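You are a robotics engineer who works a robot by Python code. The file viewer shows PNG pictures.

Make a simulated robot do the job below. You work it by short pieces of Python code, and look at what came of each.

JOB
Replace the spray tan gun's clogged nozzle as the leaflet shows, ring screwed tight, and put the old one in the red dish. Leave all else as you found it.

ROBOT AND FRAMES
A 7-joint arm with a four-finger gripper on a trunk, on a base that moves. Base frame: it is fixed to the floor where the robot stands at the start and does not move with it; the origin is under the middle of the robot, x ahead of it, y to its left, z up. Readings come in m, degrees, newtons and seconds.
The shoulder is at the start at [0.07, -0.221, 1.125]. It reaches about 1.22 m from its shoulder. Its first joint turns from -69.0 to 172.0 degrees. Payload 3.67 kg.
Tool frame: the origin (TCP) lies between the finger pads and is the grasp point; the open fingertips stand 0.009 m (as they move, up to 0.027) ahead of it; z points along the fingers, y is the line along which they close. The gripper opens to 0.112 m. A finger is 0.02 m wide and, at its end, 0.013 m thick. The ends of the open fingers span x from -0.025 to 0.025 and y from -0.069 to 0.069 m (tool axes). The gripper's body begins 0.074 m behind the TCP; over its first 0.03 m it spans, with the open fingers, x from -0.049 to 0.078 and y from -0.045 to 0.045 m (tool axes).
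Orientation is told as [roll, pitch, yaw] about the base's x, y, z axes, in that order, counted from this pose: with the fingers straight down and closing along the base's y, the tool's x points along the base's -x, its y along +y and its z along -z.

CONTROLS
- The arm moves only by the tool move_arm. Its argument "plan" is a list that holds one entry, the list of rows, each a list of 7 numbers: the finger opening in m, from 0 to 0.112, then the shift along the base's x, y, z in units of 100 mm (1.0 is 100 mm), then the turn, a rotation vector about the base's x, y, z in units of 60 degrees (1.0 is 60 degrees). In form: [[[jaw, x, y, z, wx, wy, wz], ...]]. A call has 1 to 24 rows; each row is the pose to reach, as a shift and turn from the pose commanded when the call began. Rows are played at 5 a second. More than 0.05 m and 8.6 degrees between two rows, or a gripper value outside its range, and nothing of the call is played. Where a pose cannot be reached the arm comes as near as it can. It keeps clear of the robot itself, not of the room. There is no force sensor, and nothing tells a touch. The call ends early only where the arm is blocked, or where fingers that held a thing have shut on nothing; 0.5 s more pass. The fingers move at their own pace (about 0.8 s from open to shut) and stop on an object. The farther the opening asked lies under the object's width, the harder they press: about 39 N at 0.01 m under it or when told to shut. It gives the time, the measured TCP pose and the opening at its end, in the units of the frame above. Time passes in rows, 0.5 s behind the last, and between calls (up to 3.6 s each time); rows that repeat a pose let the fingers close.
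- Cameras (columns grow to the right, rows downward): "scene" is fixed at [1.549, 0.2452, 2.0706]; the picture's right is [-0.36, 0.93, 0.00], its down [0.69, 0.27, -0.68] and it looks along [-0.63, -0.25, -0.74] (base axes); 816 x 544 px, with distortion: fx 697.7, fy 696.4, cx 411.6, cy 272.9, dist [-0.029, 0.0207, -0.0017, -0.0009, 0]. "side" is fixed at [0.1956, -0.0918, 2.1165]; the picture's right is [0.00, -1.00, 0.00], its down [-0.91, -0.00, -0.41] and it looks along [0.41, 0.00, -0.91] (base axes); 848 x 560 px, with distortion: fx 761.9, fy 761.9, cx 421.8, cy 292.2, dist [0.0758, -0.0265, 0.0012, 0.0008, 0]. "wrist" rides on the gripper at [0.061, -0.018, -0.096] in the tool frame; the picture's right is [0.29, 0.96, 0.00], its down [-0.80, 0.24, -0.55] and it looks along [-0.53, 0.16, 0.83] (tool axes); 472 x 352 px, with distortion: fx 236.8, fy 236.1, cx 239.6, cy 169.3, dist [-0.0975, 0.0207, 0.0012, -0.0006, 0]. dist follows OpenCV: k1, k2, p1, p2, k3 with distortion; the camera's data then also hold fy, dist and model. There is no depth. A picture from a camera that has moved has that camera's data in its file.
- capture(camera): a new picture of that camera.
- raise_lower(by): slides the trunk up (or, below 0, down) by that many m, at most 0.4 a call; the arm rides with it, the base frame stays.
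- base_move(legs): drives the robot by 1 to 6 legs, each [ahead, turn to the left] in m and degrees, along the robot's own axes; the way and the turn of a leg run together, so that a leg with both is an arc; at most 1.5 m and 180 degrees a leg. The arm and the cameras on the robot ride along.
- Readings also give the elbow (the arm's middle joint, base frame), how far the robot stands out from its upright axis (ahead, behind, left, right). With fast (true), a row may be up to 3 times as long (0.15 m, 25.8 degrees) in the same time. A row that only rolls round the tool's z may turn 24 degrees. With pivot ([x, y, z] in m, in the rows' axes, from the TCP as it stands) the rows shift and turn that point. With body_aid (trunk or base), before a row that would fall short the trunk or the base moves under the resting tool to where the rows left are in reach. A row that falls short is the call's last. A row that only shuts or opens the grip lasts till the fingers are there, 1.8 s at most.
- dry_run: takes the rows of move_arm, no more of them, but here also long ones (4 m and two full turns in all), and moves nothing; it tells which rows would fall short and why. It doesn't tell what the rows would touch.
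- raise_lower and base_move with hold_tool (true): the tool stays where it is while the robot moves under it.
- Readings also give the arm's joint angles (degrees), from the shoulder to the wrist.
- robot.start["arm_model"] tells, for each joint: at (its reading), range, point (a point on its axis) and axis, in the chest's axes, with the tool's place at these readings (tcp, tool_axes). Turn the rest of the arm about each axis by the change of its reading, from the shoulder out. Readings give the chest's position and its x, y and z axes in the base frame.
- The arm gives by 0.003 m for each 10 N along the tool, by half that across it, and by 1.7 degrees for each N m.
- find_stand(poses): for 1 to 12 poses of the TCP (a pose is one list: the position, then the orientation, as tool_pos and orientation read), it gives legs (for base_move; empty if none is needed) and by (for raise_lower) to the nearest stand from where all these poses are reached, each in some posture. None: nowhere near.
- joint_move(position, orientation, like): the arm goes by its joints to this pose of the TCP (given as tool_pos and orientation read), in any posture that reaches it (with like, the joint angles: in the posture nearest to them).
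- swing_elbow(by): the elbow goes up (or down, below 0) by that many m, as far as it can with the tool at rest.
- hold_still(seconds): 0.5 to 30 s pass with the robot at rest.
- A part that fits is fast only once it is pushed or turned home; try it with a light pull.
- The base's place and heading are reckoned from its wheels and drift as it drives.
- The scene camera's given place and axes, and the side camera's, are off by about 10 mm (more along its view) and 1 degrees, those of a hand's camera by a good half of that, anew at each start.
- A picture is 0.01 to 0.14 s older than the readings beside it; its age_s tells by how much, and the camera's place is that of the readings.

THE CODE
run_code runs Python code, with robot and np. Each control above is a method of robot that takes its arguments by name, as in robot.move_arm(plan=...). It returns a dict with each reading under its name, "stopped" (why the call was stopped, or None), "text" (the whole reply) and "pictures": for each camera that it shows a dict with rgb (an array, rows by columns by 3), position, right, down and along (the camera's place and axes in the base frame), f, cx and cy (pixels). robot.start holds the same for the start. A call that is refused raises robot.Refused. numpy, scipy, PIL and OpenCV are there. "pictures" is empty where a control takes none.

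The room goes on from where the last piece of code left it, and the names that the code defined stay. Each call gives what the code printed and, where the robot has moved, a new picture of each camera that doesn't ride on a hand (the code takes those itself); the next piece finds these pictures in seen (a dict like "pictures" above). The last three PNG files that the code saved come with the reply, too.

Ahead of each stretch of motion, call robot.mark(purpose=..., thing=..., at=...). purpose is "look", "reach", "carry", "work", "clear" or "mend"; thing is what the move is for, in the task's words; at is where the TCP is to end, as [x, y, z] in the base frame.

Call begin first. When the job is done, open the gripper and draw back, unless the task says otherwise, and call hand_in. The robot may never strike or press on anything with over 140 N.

Request:
begin()

```text
The code runs in /workdir/runs/start0.
t: 0.0
tool_pos: [0.2547, 0.3588, 1.2038]
orientation: [0.0, 0.0, 0.0]
opening: 0.1119
joint angles: [145.0, -9.8, 92.4, 103.2, 142.6, 72.7, -74.4]
elbow: [0.358, -0.0981, 1.5394]
trunk travel left (down, up): [-0.573, 0.267]
robot x, y, heading: [0.0006, 0.003, -0.1]
stands out: [0.45, 0.28, 0.437, 0.3]
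chest position: [0.001, 0.0008, 1.1253]
chest axes: [[1.0, 0.0, -0.0001], [0.0, 1.0, 0.0], [0.0001, 0.0, 1.0]]
at 0 s; pictures: scene, side
```

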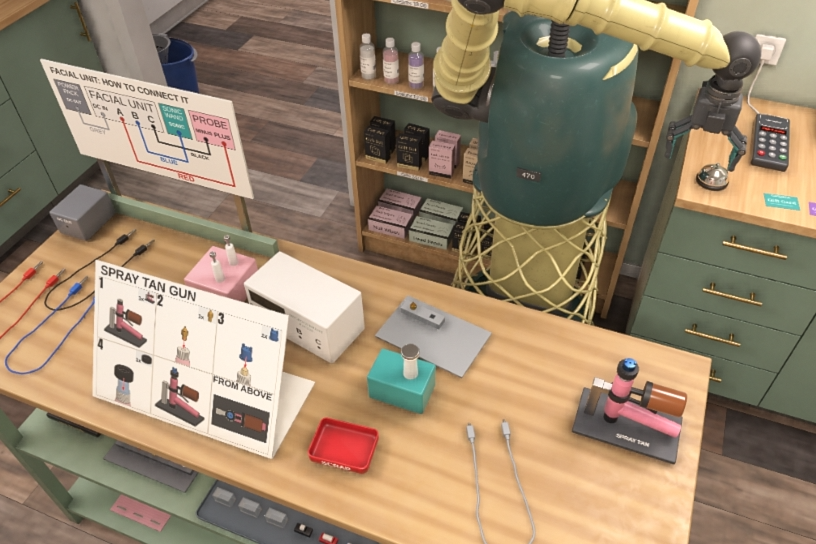

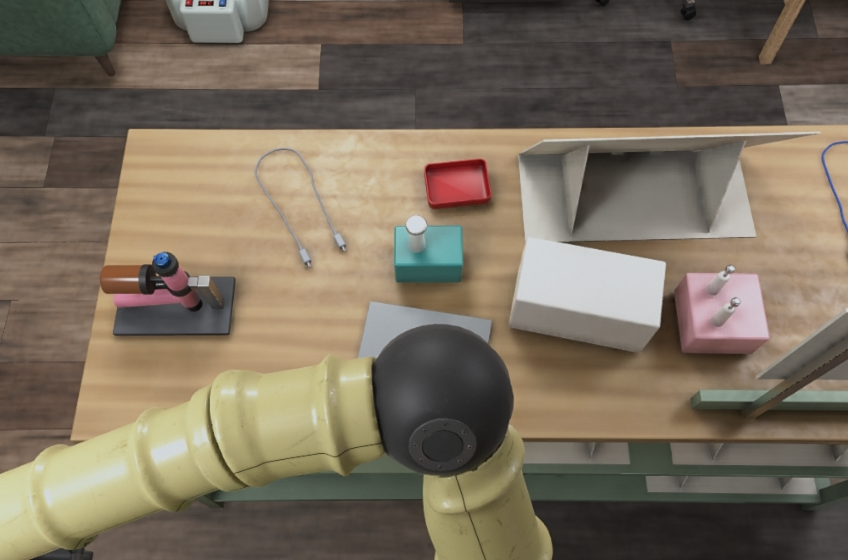

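```python
from PIL import Image
import cv2
print(robot.start.keys())
print(robot.start['arm_model'])
P=robot.start['pictures']
for k,v in P.items(): print(k,{a:b for a,b in v.items() if a!='rgb'})
def crop(p,box,s,name):
    im=Image.fromarray(p['rgb'] if isinstance(p,dict) else p).crop(box)
    im=im.resize((int(im.width*s),int(im.height*s)),Image.LANCZOS); im.save(name)
crop(P['scene'],(85,250,305,470),5,'a.png')
crop(P['scene'],(560,340,700,470),7,'b.png')
crop(P['side'],(90,235,250,345),7,'c.png')
```

```text
dict_keys(['stopped', 'text', 't', 'tool_pos', 'orientation', 'opening', 'joint angles', 'elbow', 'trunk travel left (down, up)', 'robot x, y, heading', 'stands out', 'chest position', 'chest axes', 'pictures', 'arm_model'])
{'at': [144.95, -9.83, 92.38, 103.17, 142.63, 72.74, -74.35], 'range': [[-66.0, 170.0], [-23.0, 147.0], [-147.0, 147.0], [2.0, 144.0], [-164.0, 164.0], [-115.0, 115.0], [-172.0, 172.0]], 'point': [[0.0699, -0.1362, 0.0001], [0.0699, -0.2215, 0.0001], [0.1581, -0.1948, 0.1259], [0.3592, -0.0967, 0.4153], [0.3387, 0.0588, 0.3975], [0.2547, 0.359, 0.3007], [0.2547, 0.359, 0.2457]], 'axis': [[0.0, -1.0, 0.0], [0.8187, 0.0, -0.5742], [0.5657, 0.1708, 0.8067], [-0.814, -0.0409, 0.5795], [-0.2574, 0.9197, -0.2966], [-0.963, -0.2696, -0.0002], [0.0002, 0.0001, -1.0]], 'slides': [False, False, False, False, False, False, False], 'tcp': [0.2548, 0.359, 0.0792], 'tool_axes': [[-1.0, 0.0001, -0.0002], [0.0001, 1.0, 0.0001], [0.0002, 0.0001, -1.0]]}
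scene {'position': array([1.549 , 0.2452, 2.0706]), 'right': array([-0.3641,  0.9313,  0.    ]), 'down': array([ 0.6854,  0.268 , -0.6771]), 'along': array([-0.6306, -0.2465, -0.7359]), 'f': 697.7, 'cx': 411.6, 'cy': 272.9, 'fy': 696.4, 'dist': array([-0.029 ,  0.0207, -0.0017, -0.0009,  0.    ]), 'model': 'radial', 'age_s': 0.014}
wrist {'position': array([0.1942, 0.3402, 1.3012]), 'right': array([-0.2885,  0.9574, -0.001 ]), 'down': array([0.7972, 0.2408, 0.5535]), 'along': array([ 0.5302,  0.159 , -0.8328]), 'f': 236.8, 'cx': 239.6, 'cy': 169.3, 'fy': 236.1, 'dist': array([-0.0975,  0.0207,  0.0012, -0.0006,  0.    ]), 'model': 'radial', 'age_s': 0.021}
side {'position': array([ 0.1956, -0.0918,  2.1165]), 'right': array([ 0.0026, -1.    ,  0.    ]), 'down': array([-0.9132, -0.0024, -0.4075]), 'along': array([ 0.4075,  0.0011, -0.9132]), 'f': 761.9, 'cx': 421.8, 'cy': 292.2, 'fy': 761.9, 'dist': array([ 0.0758, -0.0265,  0.0012,  0.0008,  0.    ]), 'model': 'radial', 'age_s': 0.037}
at 0 s; pictures: a.png, b.png, c.png
```

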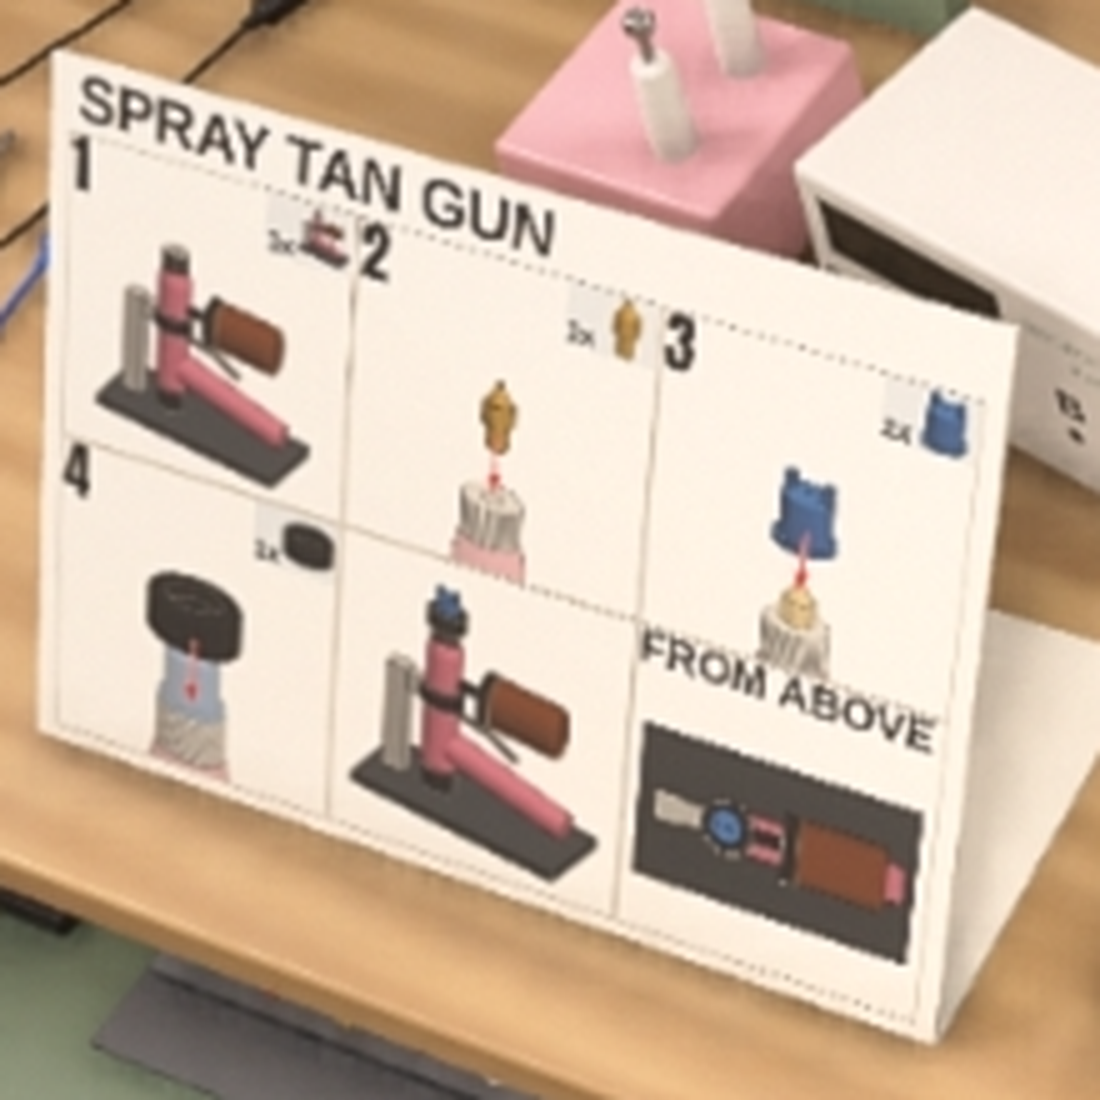

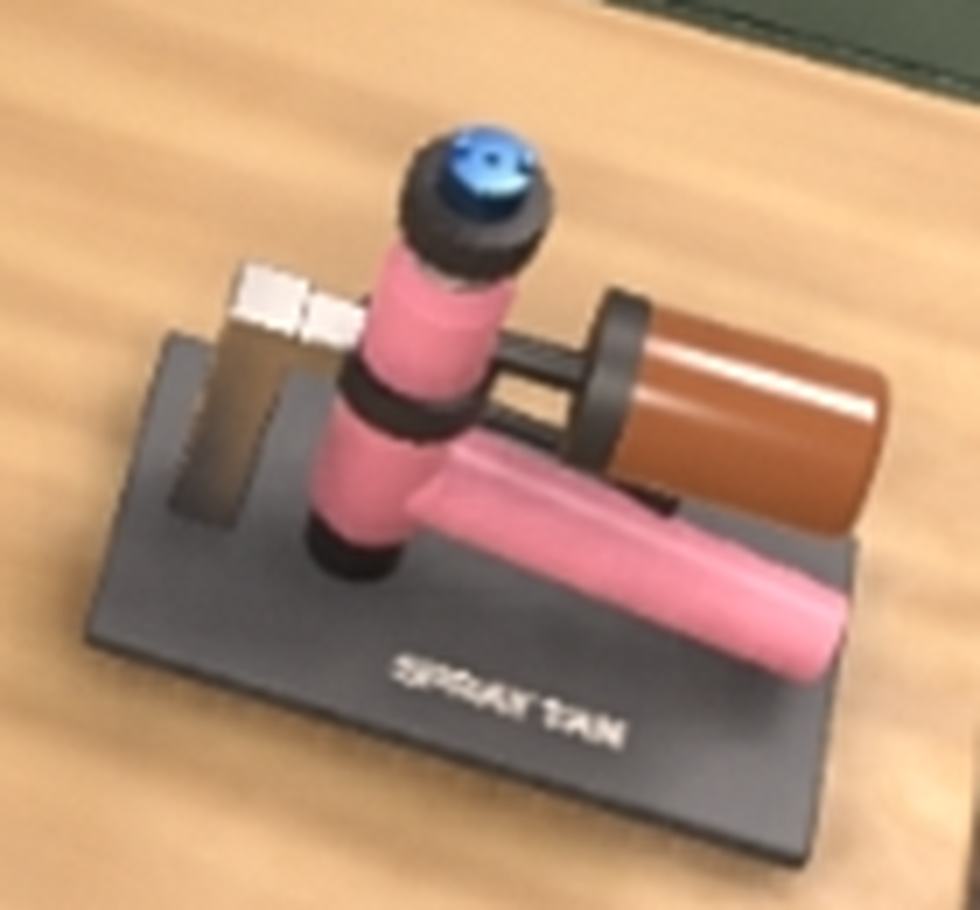

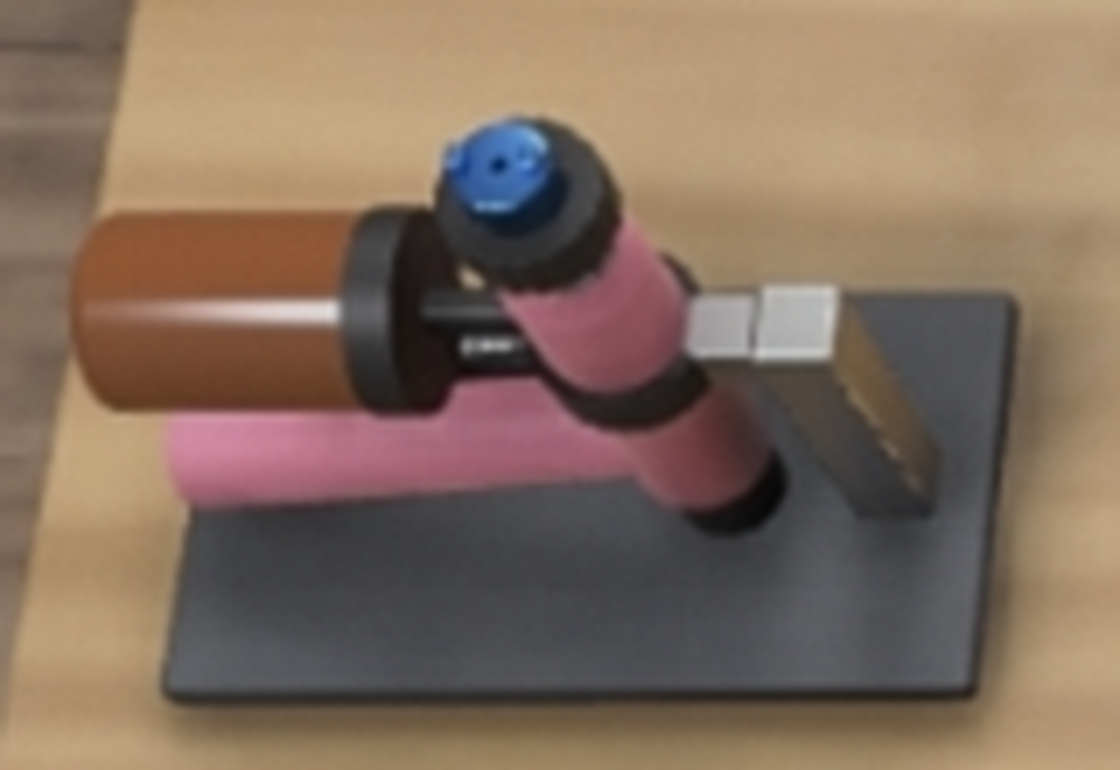

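```python
def avg(cam,n=8):
    ims=[]
    for i in range(n):
        r=robot.capture(camera=cam); p=r['pictures'][cam]; ims.append(p['rgb'].astype(float))
    q=dict(p); q['rgb']=np.clip(np.mean(ims,0)+.5,0,255).astype(np.uint8); q['t']=r.get('t')
    return q
S0=avg('scene'); D0=avg('side'); W0=avg('wrist',2)
print(S0['t'],D0['t'])
crop(S0,(365,285,500,385),8,'a.png')
# rectify leaflet
src=np.float32([[95.5,260],[288.5,315],[272,459],[93,396]])
dst=np.float32([[0,0],[1400,0],[1400,1050],[0,1050]])
H=cv2.getPerspectiveTransform(src,dst)
Image.fromarray(cv2.warpPerspective(S0['rgb'],H,(1400,1050),flags=cv2.INTER_LANCZOS4)).save('b.png')
crop(W0,(0,0,472,352),2,'c.png')
```

```text
None None
at 0 s; pictures: a.png, b.png, c.png
```

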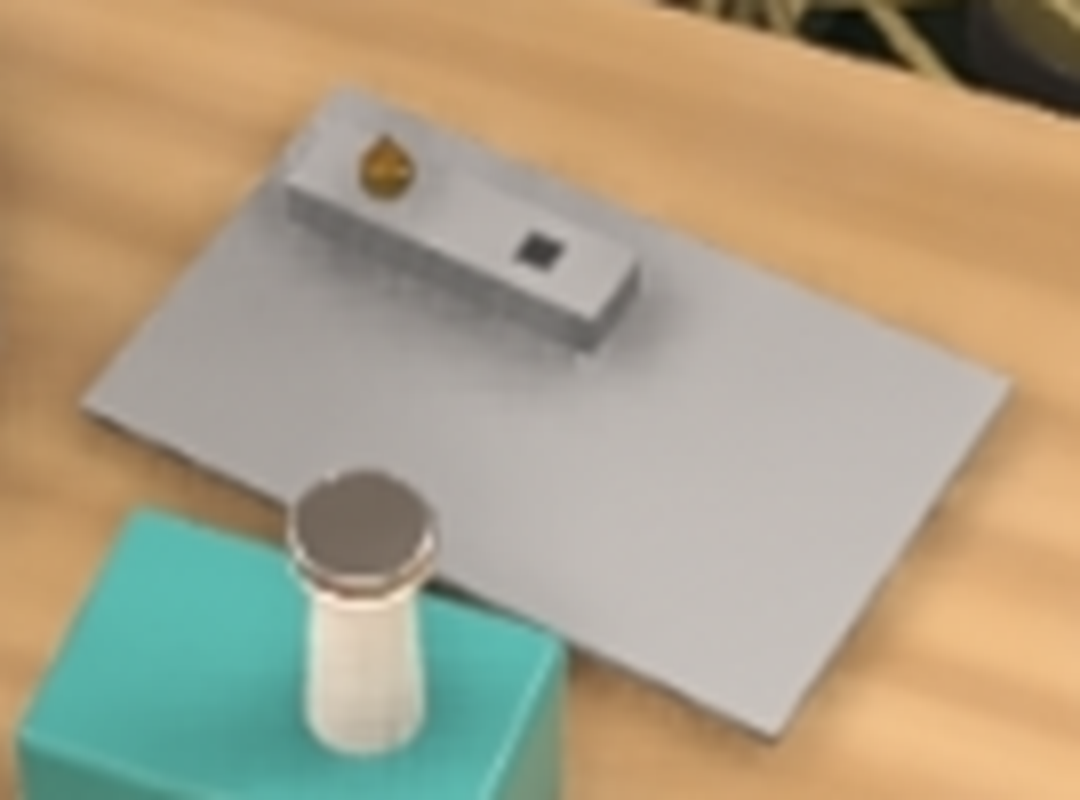

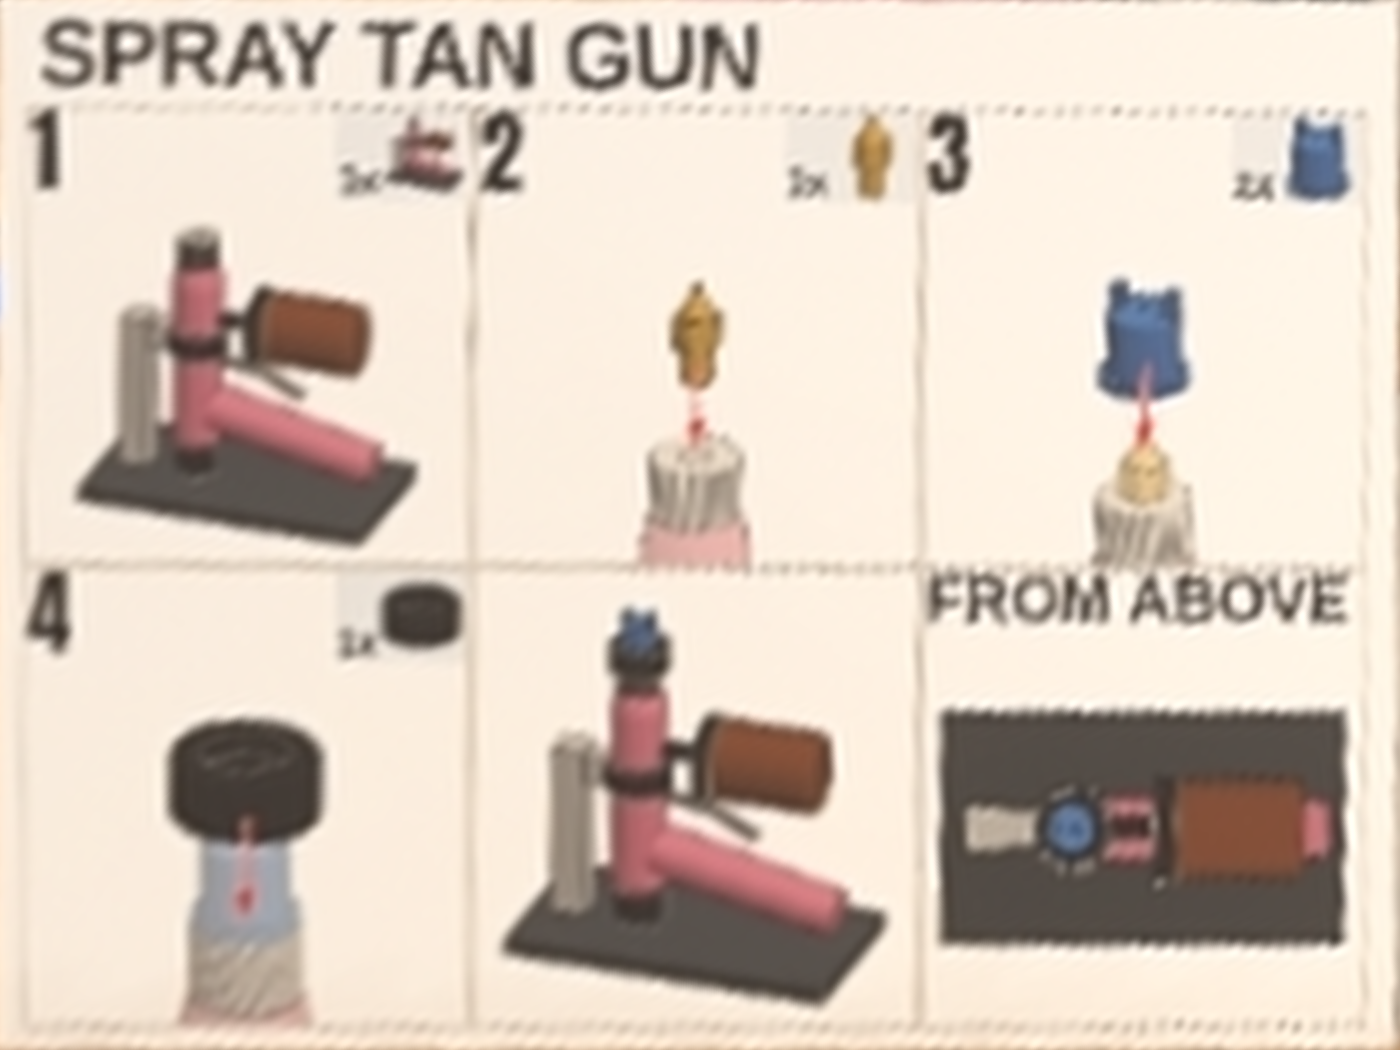

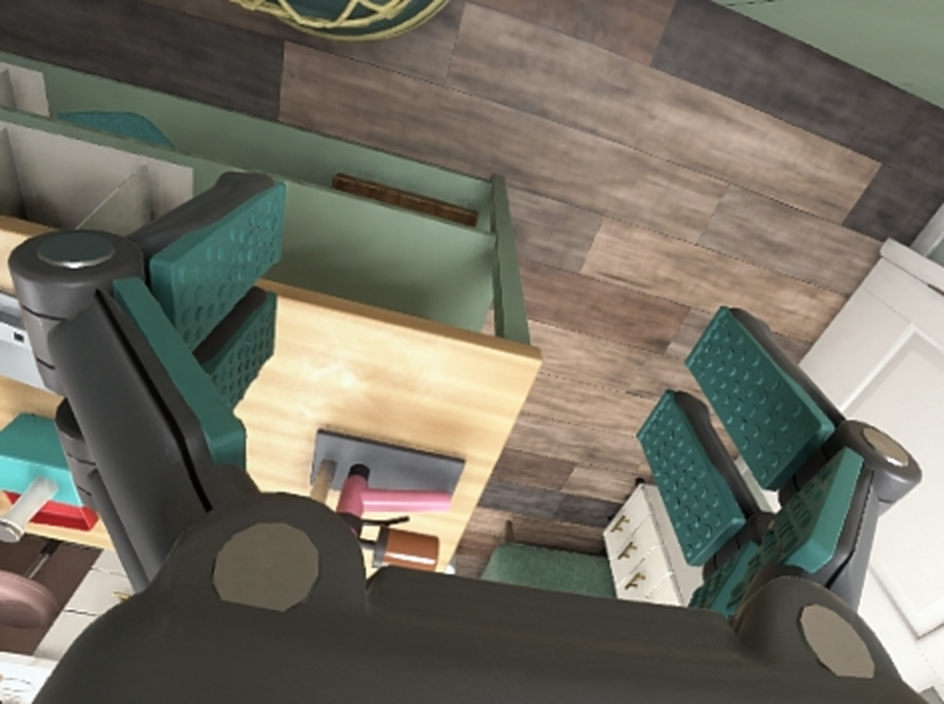

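```python
from scipy.spatial.transform import Rotation as Rot
from scipy.optimize import least_squares
def KM(p): return np.array([[p['f'],0,p['cx']],[0,p['fy'],p['cy']],[0,0,1.]])
def RC(p):
    R=np.array([p['right'],p['down'],p['along']]).T
    u,s,vt=np.linalg.svd(R); return u@vt
def ray(p,uv):
    x=cv2.undistortPointsIter(np.array([[uv]],float),KM(p),np.array(p['dist'],float),None,None,(3,100,1e-9))[0,0]
    d=RC(p)@np.array([x[0],x[1],1]); return np.array(p['position'],float),d/np.linalg.norm(d)
def proj(p,X):
    X=np.atleast_2d(X).astype(float); Xc=(X-p['position'])@RC(p)
    return cv2.projectPoints(Xc,np.zeros(3),np.zeros(3),KM(p),np.array(p['dist'],float))[0][:,0]
def tri(obs):
    A=np.zeros((3,3));b=np.zeros(3);rs=[]
    for p,uv in obs:
        o,d=ray(p,uv);M=np.eye(3)-np.outer(d,d);A+=M;b+=M@o;rs.append((o,M))
    X=np.linalg.solve(A,b); return X.round(4),[round(float(np.linalg.norm(M@(X-o))),4) for o,M in rs]
def onz(p,uv,z):
    o,d=ray(p,uv); return o+d*(z-o[2])/d[2]
def c2(box,s,xy): return (box[0]+xy[0]/s-.5,box[1]+xy[1]/s-.5)
bs=(560,340);bd=(90,235)
pts={'captop':(c2(bs,7,(492,160)),c2(bd,7,(500,164))),
'base far +y':(c2(bs,7,(806,858)),None),
'base far -y':(c2(bs,7,(86,632)),c2(bd,7,(1016,295))),
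'base near -y':(c2(bs,7,(170,332)),c2(bd,7,(974,690))),
'base near +y':(c2(bs,7,(860,540)),c2(bd,7,(164,692))),
'post top':(c2(bs,7,(272,298)),c2(bd,7,(797,322))),
'table corner':((711.5,357),(71.5,438.5)),
'wand':(c2((365,285),8,(362,522)),(416,225)),
'mat far +y':(c2((365,285),8,(775,738)),(369.5,302.5)),
'mat far -y':(c2((365,285),8,(80,404)),(492,319.5)),
'dish':((343.5,443),(458,183)),
}
for k,(a,b) in pts.items():
    if b: print(k,tri([(S0,a),(D0,b)]))
```

```text
captop (array([0.7329, 0.3328, 1.0398]), [0.0138, 0.0138])
base far -y (array([0.7878, 0.2685, 0.8524]), [0.0168, 0.0168])
base near -y (array([0.6785, 0.2691, 0.8496]), [0.0174, 0.0174])
base near +y (array([0.679 , 0.4699, 0.8506]), [0.0163, 0.0163])
post top (array([0.7328, 0.2909, 0.9548]), [0.0157, 0.0157])
table corner (array([0.4962, 0.5127, 0.8374]), [0.0176, 0.0176])
wand (array([ 0.8155, -0.0636,  0.9934]), [0.0173, 0.0173])
mat far +y (array([0.7394, 0.0223, 0.8423]), [0.0179, 0.0179])
mat far -y (array([ 0.7038, -0.1957,  0.8442]), [0.0214, 0.0214])
dish (array([ 0.9791, -0.1398,  0.8617]), [0.0202, 0.0202])
at 0 s; pictures: none, as the robot has not moved
```

```python
AM=robot.start['arm_model']
def fk(q,chest=np.array([0.001,0.0008,1.1253])):
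    T=np.eye(4); els=None
    for i in range(7):
        a=np.array(AM['axis'][i]);a/=np.linalg.norm(a);p=np.array(AM['point'][i])
        if i==3: els=(T@np.r_[p,1])[:3]+chest
        R=Rot.from_rotvec(a*np.radians(q[i]-AM['at'][i])).as_matrix()
        M=np.eye(4);M[:3,:3]=R;M[:3,3]=p-R@p;T=T@M
    return (T@np.r_[AM['tcp'],1])[:3]+chest,T[:3,:3]@np.array(AM['tool_axes']).T,els
R0=np.diag([-1.,1,-1])
def Rtool(o): return Rot.from_euler('xyz',o,degrees=True).as_matrix()@R0
def ik(p,o,q0):
    def f(q):
        P_,R_,_=fk(q); return np.r_[(P_-p)*1000,Rot.from_matrix(R_@Rtool(o).T).as_rotvec()*500,(q-q0)*0.01]
    return least_squares(f,np.array(q0,float)).x
q=np.array(AM['at'])
for s in np.linspace(0,1,6):
    p=np.array([.2547,.3588,1.2038])*(1-s)+s*np.array([.733,.333,1.03]); q=ik(p,[0,0,0],q); print(p.round(3),q.round(1),fk(q)[2].round(3))
print(ik([.66,0,.87],[0,0,0],q).round(1))
print(ik([.98,-.14,.9],[0,0,0],q).round(1))
r=robot.dry_run(plan=[[[.08,4.78,-.26,-.9,0,0,0],[.08,4.78,-.26,-.9,0,0,-1.5],[.08,4.78,-.26,-1.7,0,0,-2.9],[.08,4.78,-.26,-1.7,0,0,-3.5],[.08,4.78,-.26,-1.7,0,0,-4.2]]]);print(r)
```

```text
[0.255 0.359 1.204] [145.   -9.8  92.4 103.4 142.6  72.6 -74.2] [ 0.36  -0.096  1.541]
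[0.35  0.354 1.169] [139.5  -8.3  85.5 101.3 137.9  72.3 -80.4] [ 0.404 -0.109  1.511]
[0.446 0.348 1.134] [134.1  -7.5  79.4  96.7 133.7  72.5 -87.2] [ 0.443 -0.118  1.476]
[0.542 0.343 1.1  ] [128.5  -7.3  74.2  89.8 130.3  73.3 -94.5] [ 0.477 -0.12   1.436]
[0.637 0.338 1.065] [ 122.7   -8.1   70.1   80.3  127.6   74.8 -102.6] [ 0.506 -0.113  1.391]
[0.733 0.333 1.03 ] [ 116.5  -10.3   67.    67.5  125.6   77.1 -111.8] [ 0.53  -0.095  1.338]
[ 118.1   21.9   51.9  110.6  108.4   57.7 -105.5]
[ 104.3   18.4   57.2   57.3  117.5   74.9 -148.7]
{'stopped': None, 'text': 'every row is in reach', 'every row is in reach': '', 'pictures': {}}
at 0 s; pictures: scene, side
```

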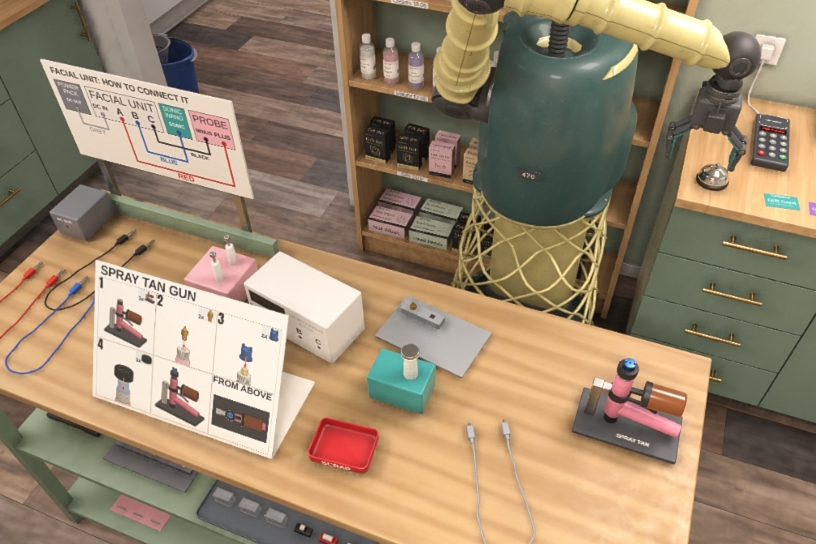

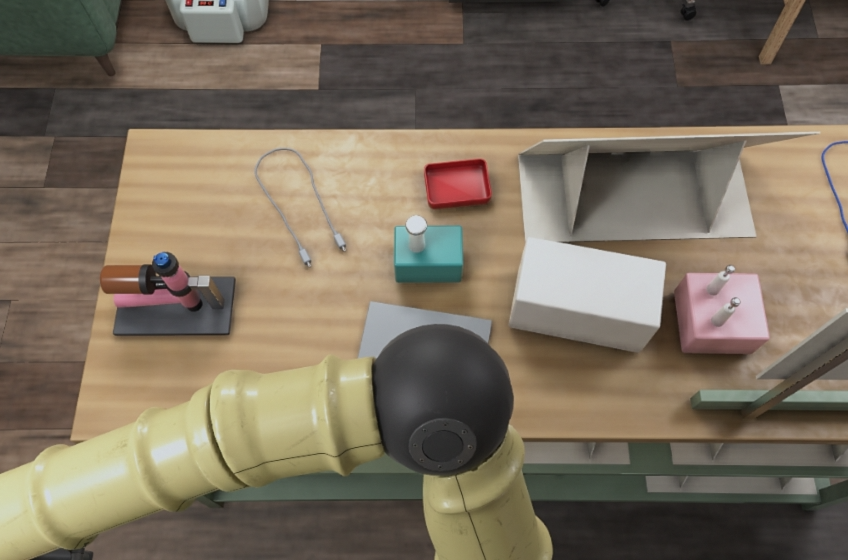

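```python
CMD={'p':np.array([0.2547,0.3588,1.2038]),'yaw':0.,'jaw':0.112}
LOG=[];LAST={}
def show(r):
    print({k:r.get(k) for k in ['stopped','t','tool_pos','orientation','opening','joint angles']})
def play(poses,**kw):
    # poses: list of (jaw,p,yaw) absolute
    global LAST
    rows=[[float(j),*((np.array(p)-CMD['p'])*10).tolist(),0,0,float((y-CMD['yaw'])/60)] for j,p,y in poses]
    r=robot.move_arm(plan=[rows],**kw)
    j,p,y=poses[-1];CMD.update(p=np.array(p,float),yaw=float(y),jaw=float(j));LAST=r;show(r)
    if r['stopped']: print(r['text'])
    return r
def path(wps,jaw=None,step=.04,astep=8.,n=None):
    # wps: list of (p,yaw); even steps along the polyline
    W=[np.r_[CMD['p'],CMD['yaw']]]+[np.r_[p,y] for p,y in wps];W=np.array(W)
    d=np.diff(W,axis=0);c=np.maximum(np.linalg.norm(d[:,:3],axis=1)/step,abs(d[:,3])/astep);s=np.r_[0,np.cumsum(c)]
    n=n or max(1,int(np.ceil(s[-1]-1e-6)));out=[];j0=CMD['jaw'];j1=j0 if jaw is None else jaw
    for i in range(1,n+1):
        w=[np.interp(s[-1]*i/n,s,W[:,k]) for k in range(4)];out.append((j0+(j1-j0)*i/n,np.array(w[:3]),w[3]))
    return out
def go(p,yaw=None,jaw=None,**kw):
    return play(path([(np.array(p,float),CMD['yaw'] if yaw is None else yaw)],jaw,**kw))
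WP={}
def wpic(name,n=4,s=3,file='w.png'):
    p=avg('wrist',n);p['tp']=np.array(LAST['tool_pos']);p['to']=np.array(LAST['orientation']);p['open']=LAST['opening'];p['cmd']=dict(CMD);WP[name]=p
    crop(p,(0,0,472,352),s,file);return p
robot.mark(purpose='reach',thing='ring of the spray tan gun',at=[0.733,0.333,1.03])
r=go([.64,.338,1.15],-70,.10)
print(r['text']);print(r['pictures'].keys())
wpic('a1',file='a.png')
```

```text
{'stopped': None, 't': 3.2, 'tool_pos': [0.6426, 0.3408, 1.1491], 'orientation': [0.1, 0.2, -70.0], 'opening': 0.0997, 'joint angles': [131.1, -9.8, 67.2, 75.0, 138.1, 77.4, -39.3]}
t: 3.2
tool_pos: [0.6426, 0.3408, 1.1491]
orientation: [0.1, 0.2, -70.0]
opening: 0.0997
joint angles: [131.1, -9.8, 67.2, 75.0, 138.1, 77.4, -39.3]
elbow: [0.4619, -0.098, 1.4455]
joints allow a turn about the tool's z of: [70.0, -140.0]
trunk travel left (down, up): [-0.573, 0.267]
robot x, y, heading: [0.0006, 0.003, -0.1]
stands out: [0.717, 0.28, 0.417, 0.3]
chest position: [0.0013, 0.0009, 1.1255]
chest axes: [[1.0, 0.0, -0.0003], [0.0, 1.0, -0.0001], [0.0003, 0.0001, 1.0]]
dict_keys([])
at 3 s; pictures: scene, side, a.png
```

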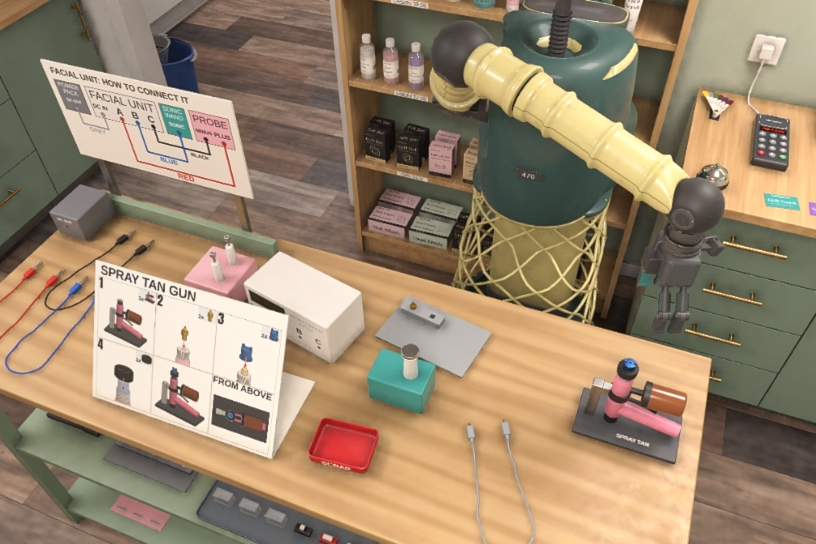

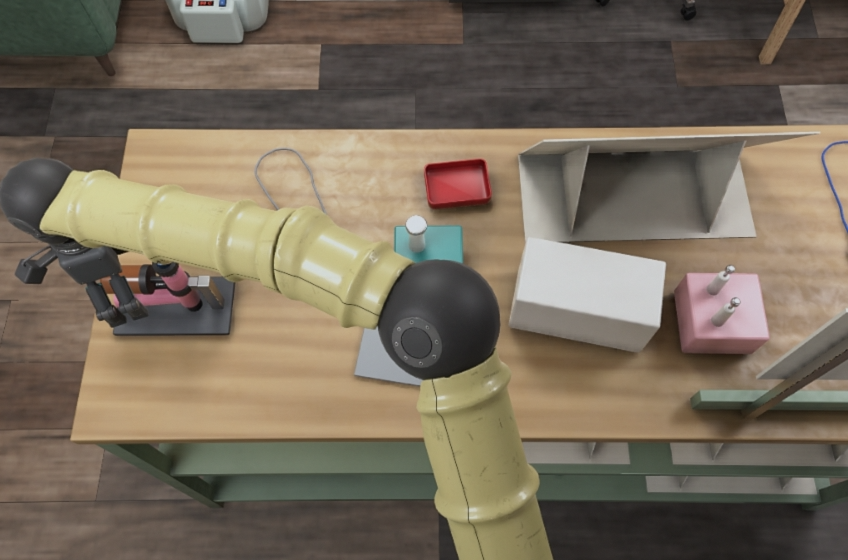

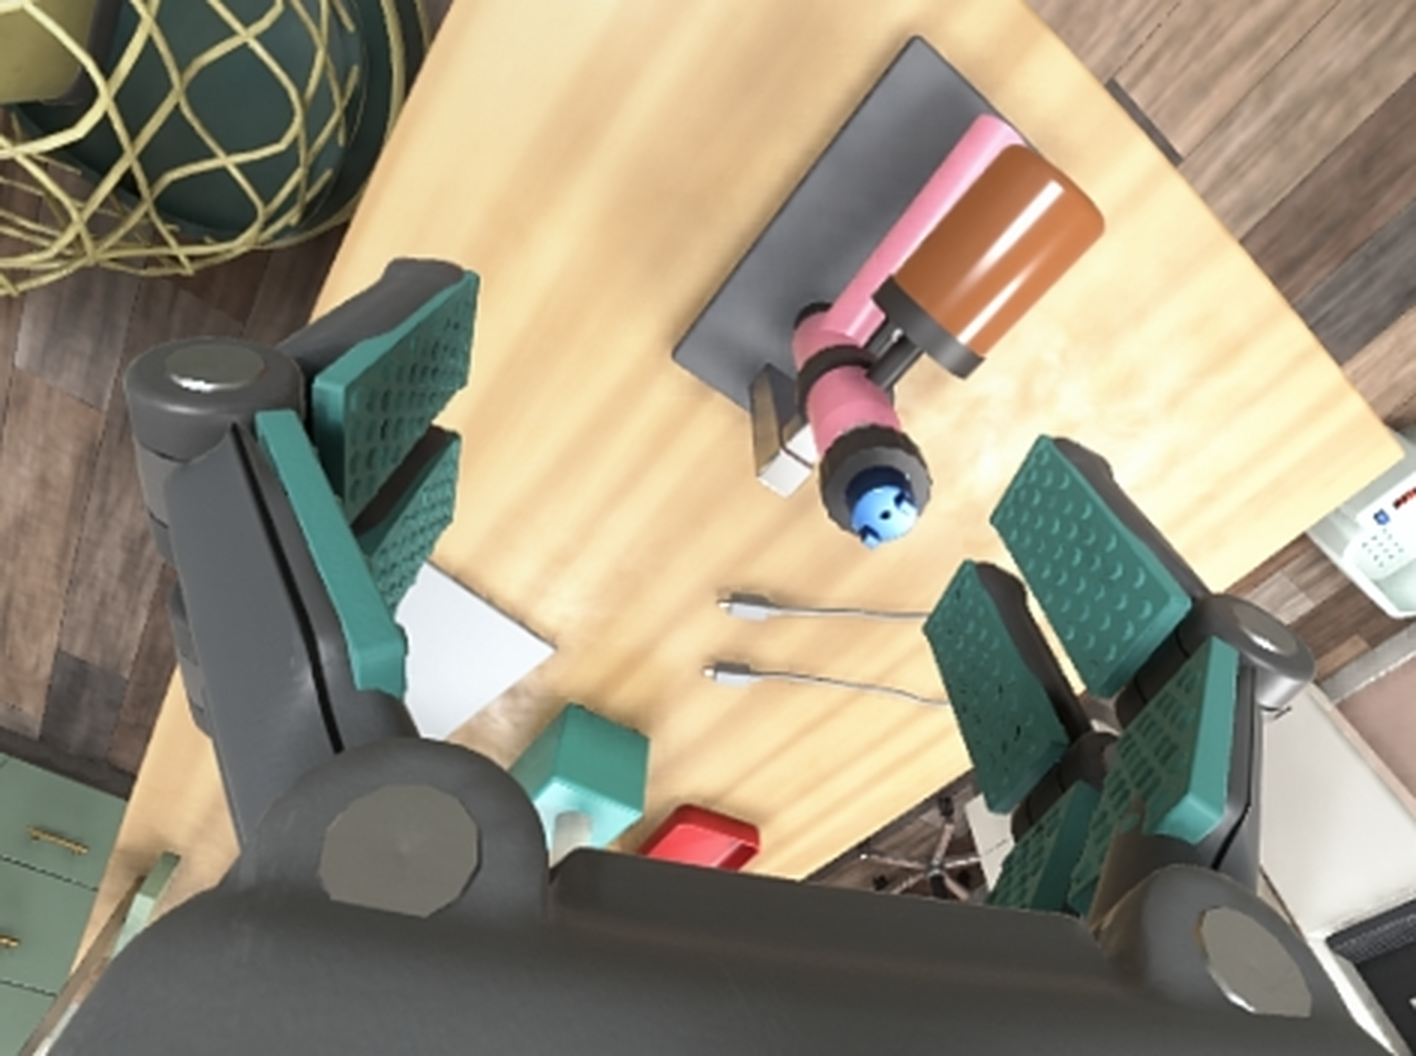

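```python
p=WP['a1'];print({a:b for a,b in p.items() if a!='rgb'})
print(robot.capture(camera='wrist')['text'])
uv=c2((0,0),3,(885,515))
print(tri([(p,uv),(S0,pts['captop'][0])]),tri([(p,uv),(D0,pts['captop'][1])]))
for y in [-60,-100,-140,-180,-200,-220,100,130,150]:
    print(y,robot.dry_run(plan=[[[.08,.9,0,-.5,0,0,y/120],[.08,.9,0,-1.1,0,0,y/60]]])['text'])
```

```text
{'position': array([0.6046, 0.3909, 1.2465]), 'right': array([0.8003, 0.5996, 0.0044]), 'down': array([ 0.4978, -0.6683,  0.5528]), 'along': array([ 0.3344, -0.4402, -0.8333]), 'f': 236.8, 'cx': 239.6, 'cy': 169.3, 'fy': 236.1, 'dist': array([-0.0975,  0.0207,  0.0012, -0.0006,  0.    ]), 'model': 'radial', 'age_s': 0.016, 't': None, 'tp': array([0.6426, 0.3408, 1.1491]), 'to': array([  0.1,   0.2, -70. ]), 'open': 0.0997, 'cmd': {'p': array([0.64 , 0.338, 1.15 ]), 'yaw': -70.0, 'jaw': 0.1}}
taken
(array([0.7309, 0.3325, 1.0517]), [0.0135, 0.0135]) (array([0.7318, 0.3166, 1.0451]), [0.0004, 0.0004])
-60 every row is in reach
-100 every row is in reach
-140 every row is in reach
-180 every row is in reach
-200 every row is in reach
-220 every row is in reach
100 every row is in reach
130 every row is in reach
150 would fall short: row 2 (row 2: joint 7 at its end (1 is at the shoulder); short by 0.01 m and 12.0 degrees; another posture of the arm reaches the last pose; with body_aid the robot looks for a place from which the rows are in reach)
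at 3 s; pictures: scene, side
```

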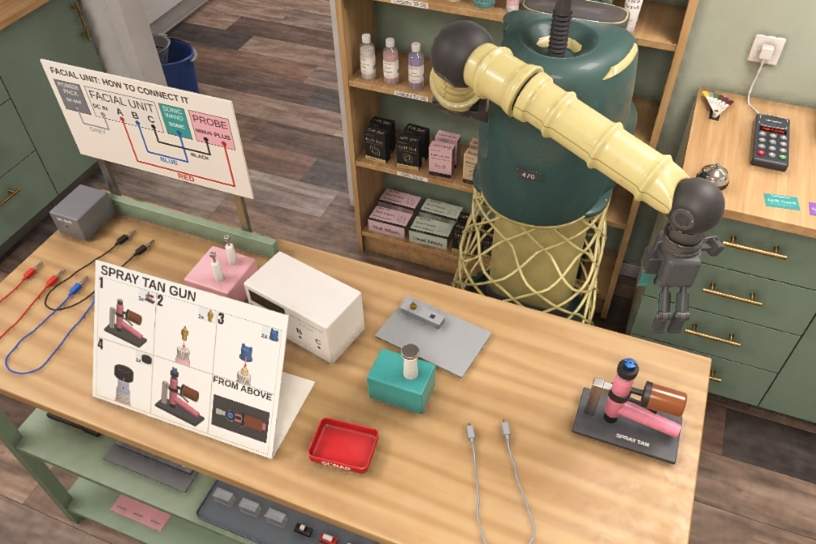

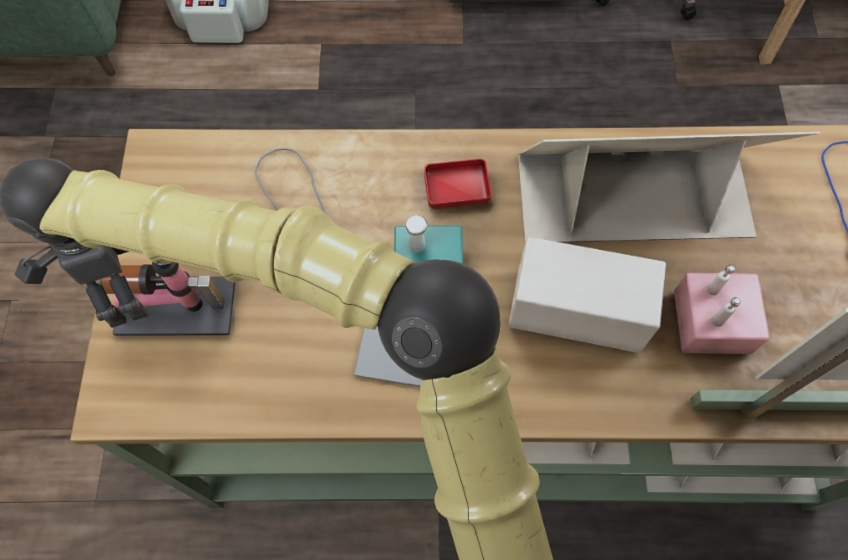

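```python
r=go([.70,.324,1.125],-165,.085)
print(r['text'])
wpic('a2',file='a.png')
```

```text
{'stopped': None, 't': 7.1, 'tool_pos': [0.7021, 0.3234, 1.1258], 'orientation': [0.1, -0.1, -165.0], 'opening': 0.0845, 'joint angles': [127.7, -10.3, 63.6, 69.6, 137.5, 78.0, 50.3]}
t: 7.1
tool_pos: [0.7021, 0.3234, 1.1258]
orientation: [0.1, -0.1, -165.0]
opening: 0.0845
joint angles: [127.7, -10.3, 63.6, 69.6, 137.5, 78.0, 50.3]
elbow: [0.4769, -0.0965, 1.4234]
joints allow a turn about the tool's z of: [80.0, -230.0]
trunk travel left (down, up): [-0.573, 0.267]
robot x, y, heading: [0.0006, 0.003, -0.1]
stands out: [0.78, 0.28, 0.392, 0.3]
chest position: [0.0018, 0.0003, 1.1251]
chest axes: [[1.0, 0.0, -0.0001], [0.0, 1.0, 0.0002], [0.0001, -0.0002, 1.0]]
at 7 s; pictures: scene, side, a.png
```

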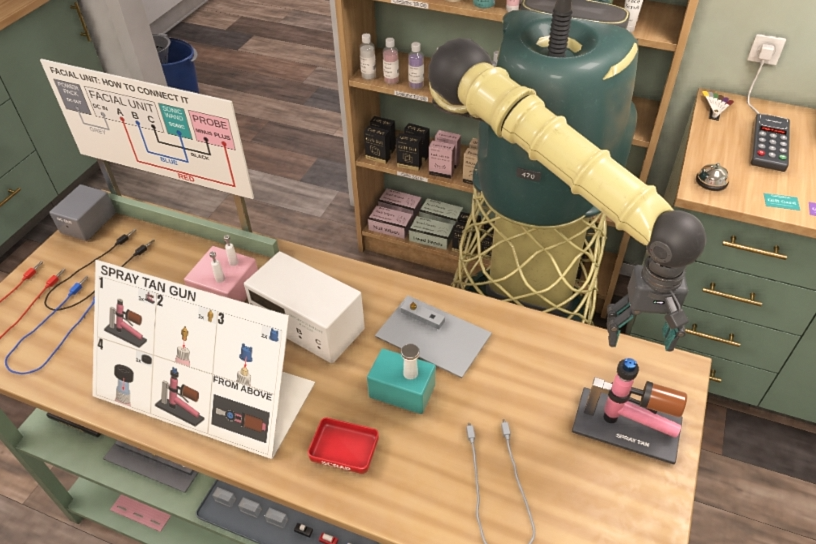

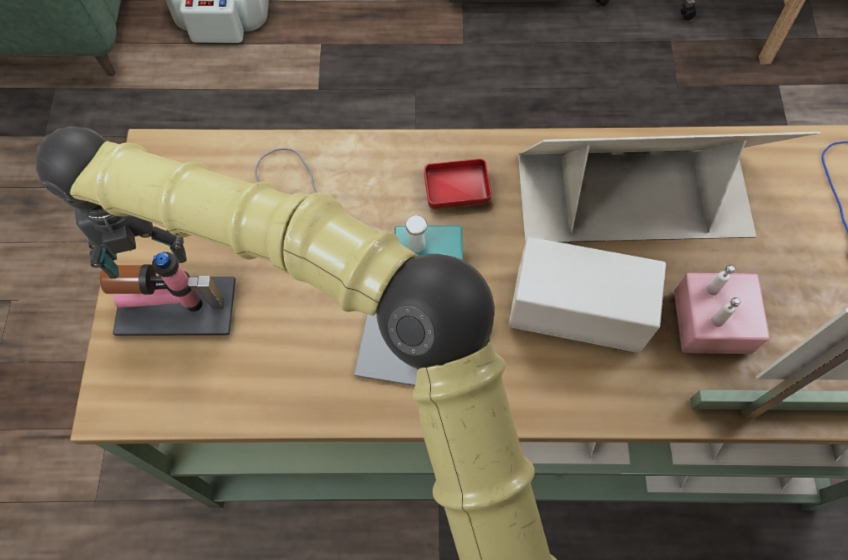

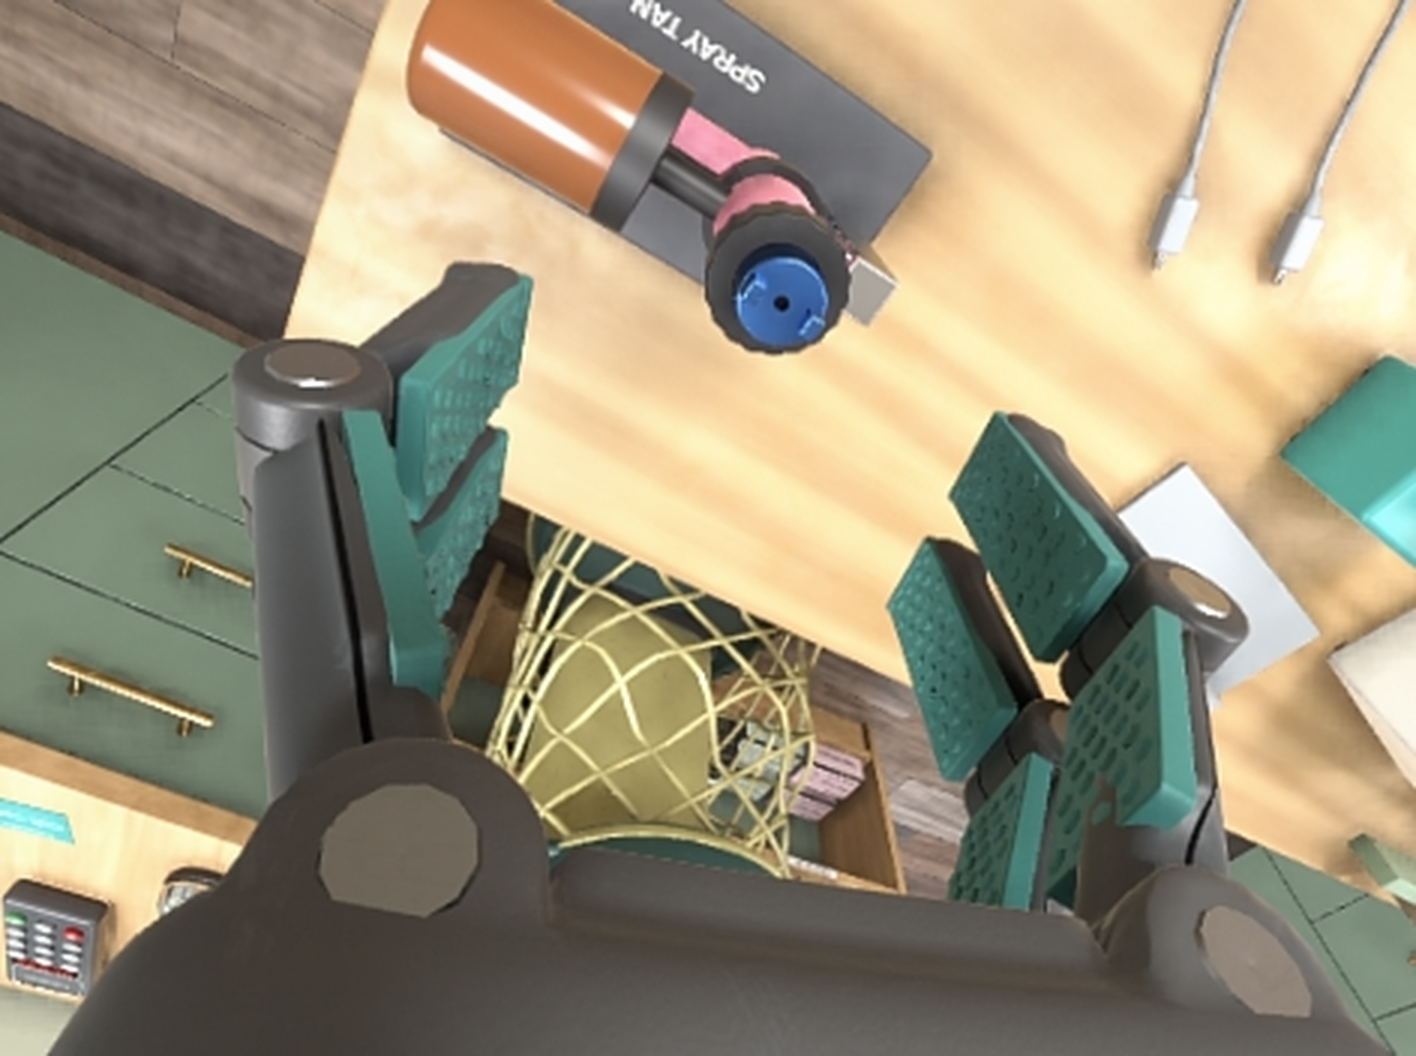

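```python
X,e=tri([(WP['a1'],c2((0,0),3,(885,515))),(WP['a2'],c2((0,0),3,(782,304)))]);print(X,e)
r=go([X[0],X[1],1.09],-270,.066)
print(r['text'])
wpic('a3',file='a.png')
```

```text
[0.7196 0.3216 1.0651] [0.0022, 0.0022]
{'stopped': None, 't': 10.4, 'tool_pos': [0.7195, 0.3224, 1.0904], 'orientation': [0.2, 0.2, 90.1], 'opening': 0.0652, 'joint angles': [127.4, -12.2, 58.3, 68.4, 141.0, 74.4, 151.9]}
t: 10.4
tool_pos: [0.7195, 0.3224, 1.0904]
orientation: [0.2, 0.2, 90.1]
opening: 0.0652
joint angles: [127.4, -12.2, 58.3, 68.4, 141.0, 74.4, 151.9]
elbow: [0.479, -0.0817, 1.4176]
joints allow a turn about the tool's z of: [20.0, -330.0]
trunk travel left (down, up): [-0.573, 0.267]
robot x, y, heading: [0.0006, 0.003, -0.1]
stands out: [0.78, 0.28, 0.383, 0.301]
chest position: [0.0018, 0.0006, 1.1251]
chest axes: [[1.0, 0.0, 0.0], [0.0, 1.0, -0.0001], [0.0, 0.0001, 1.0]]
at 10 s; pictures: scene, side, a.png
```

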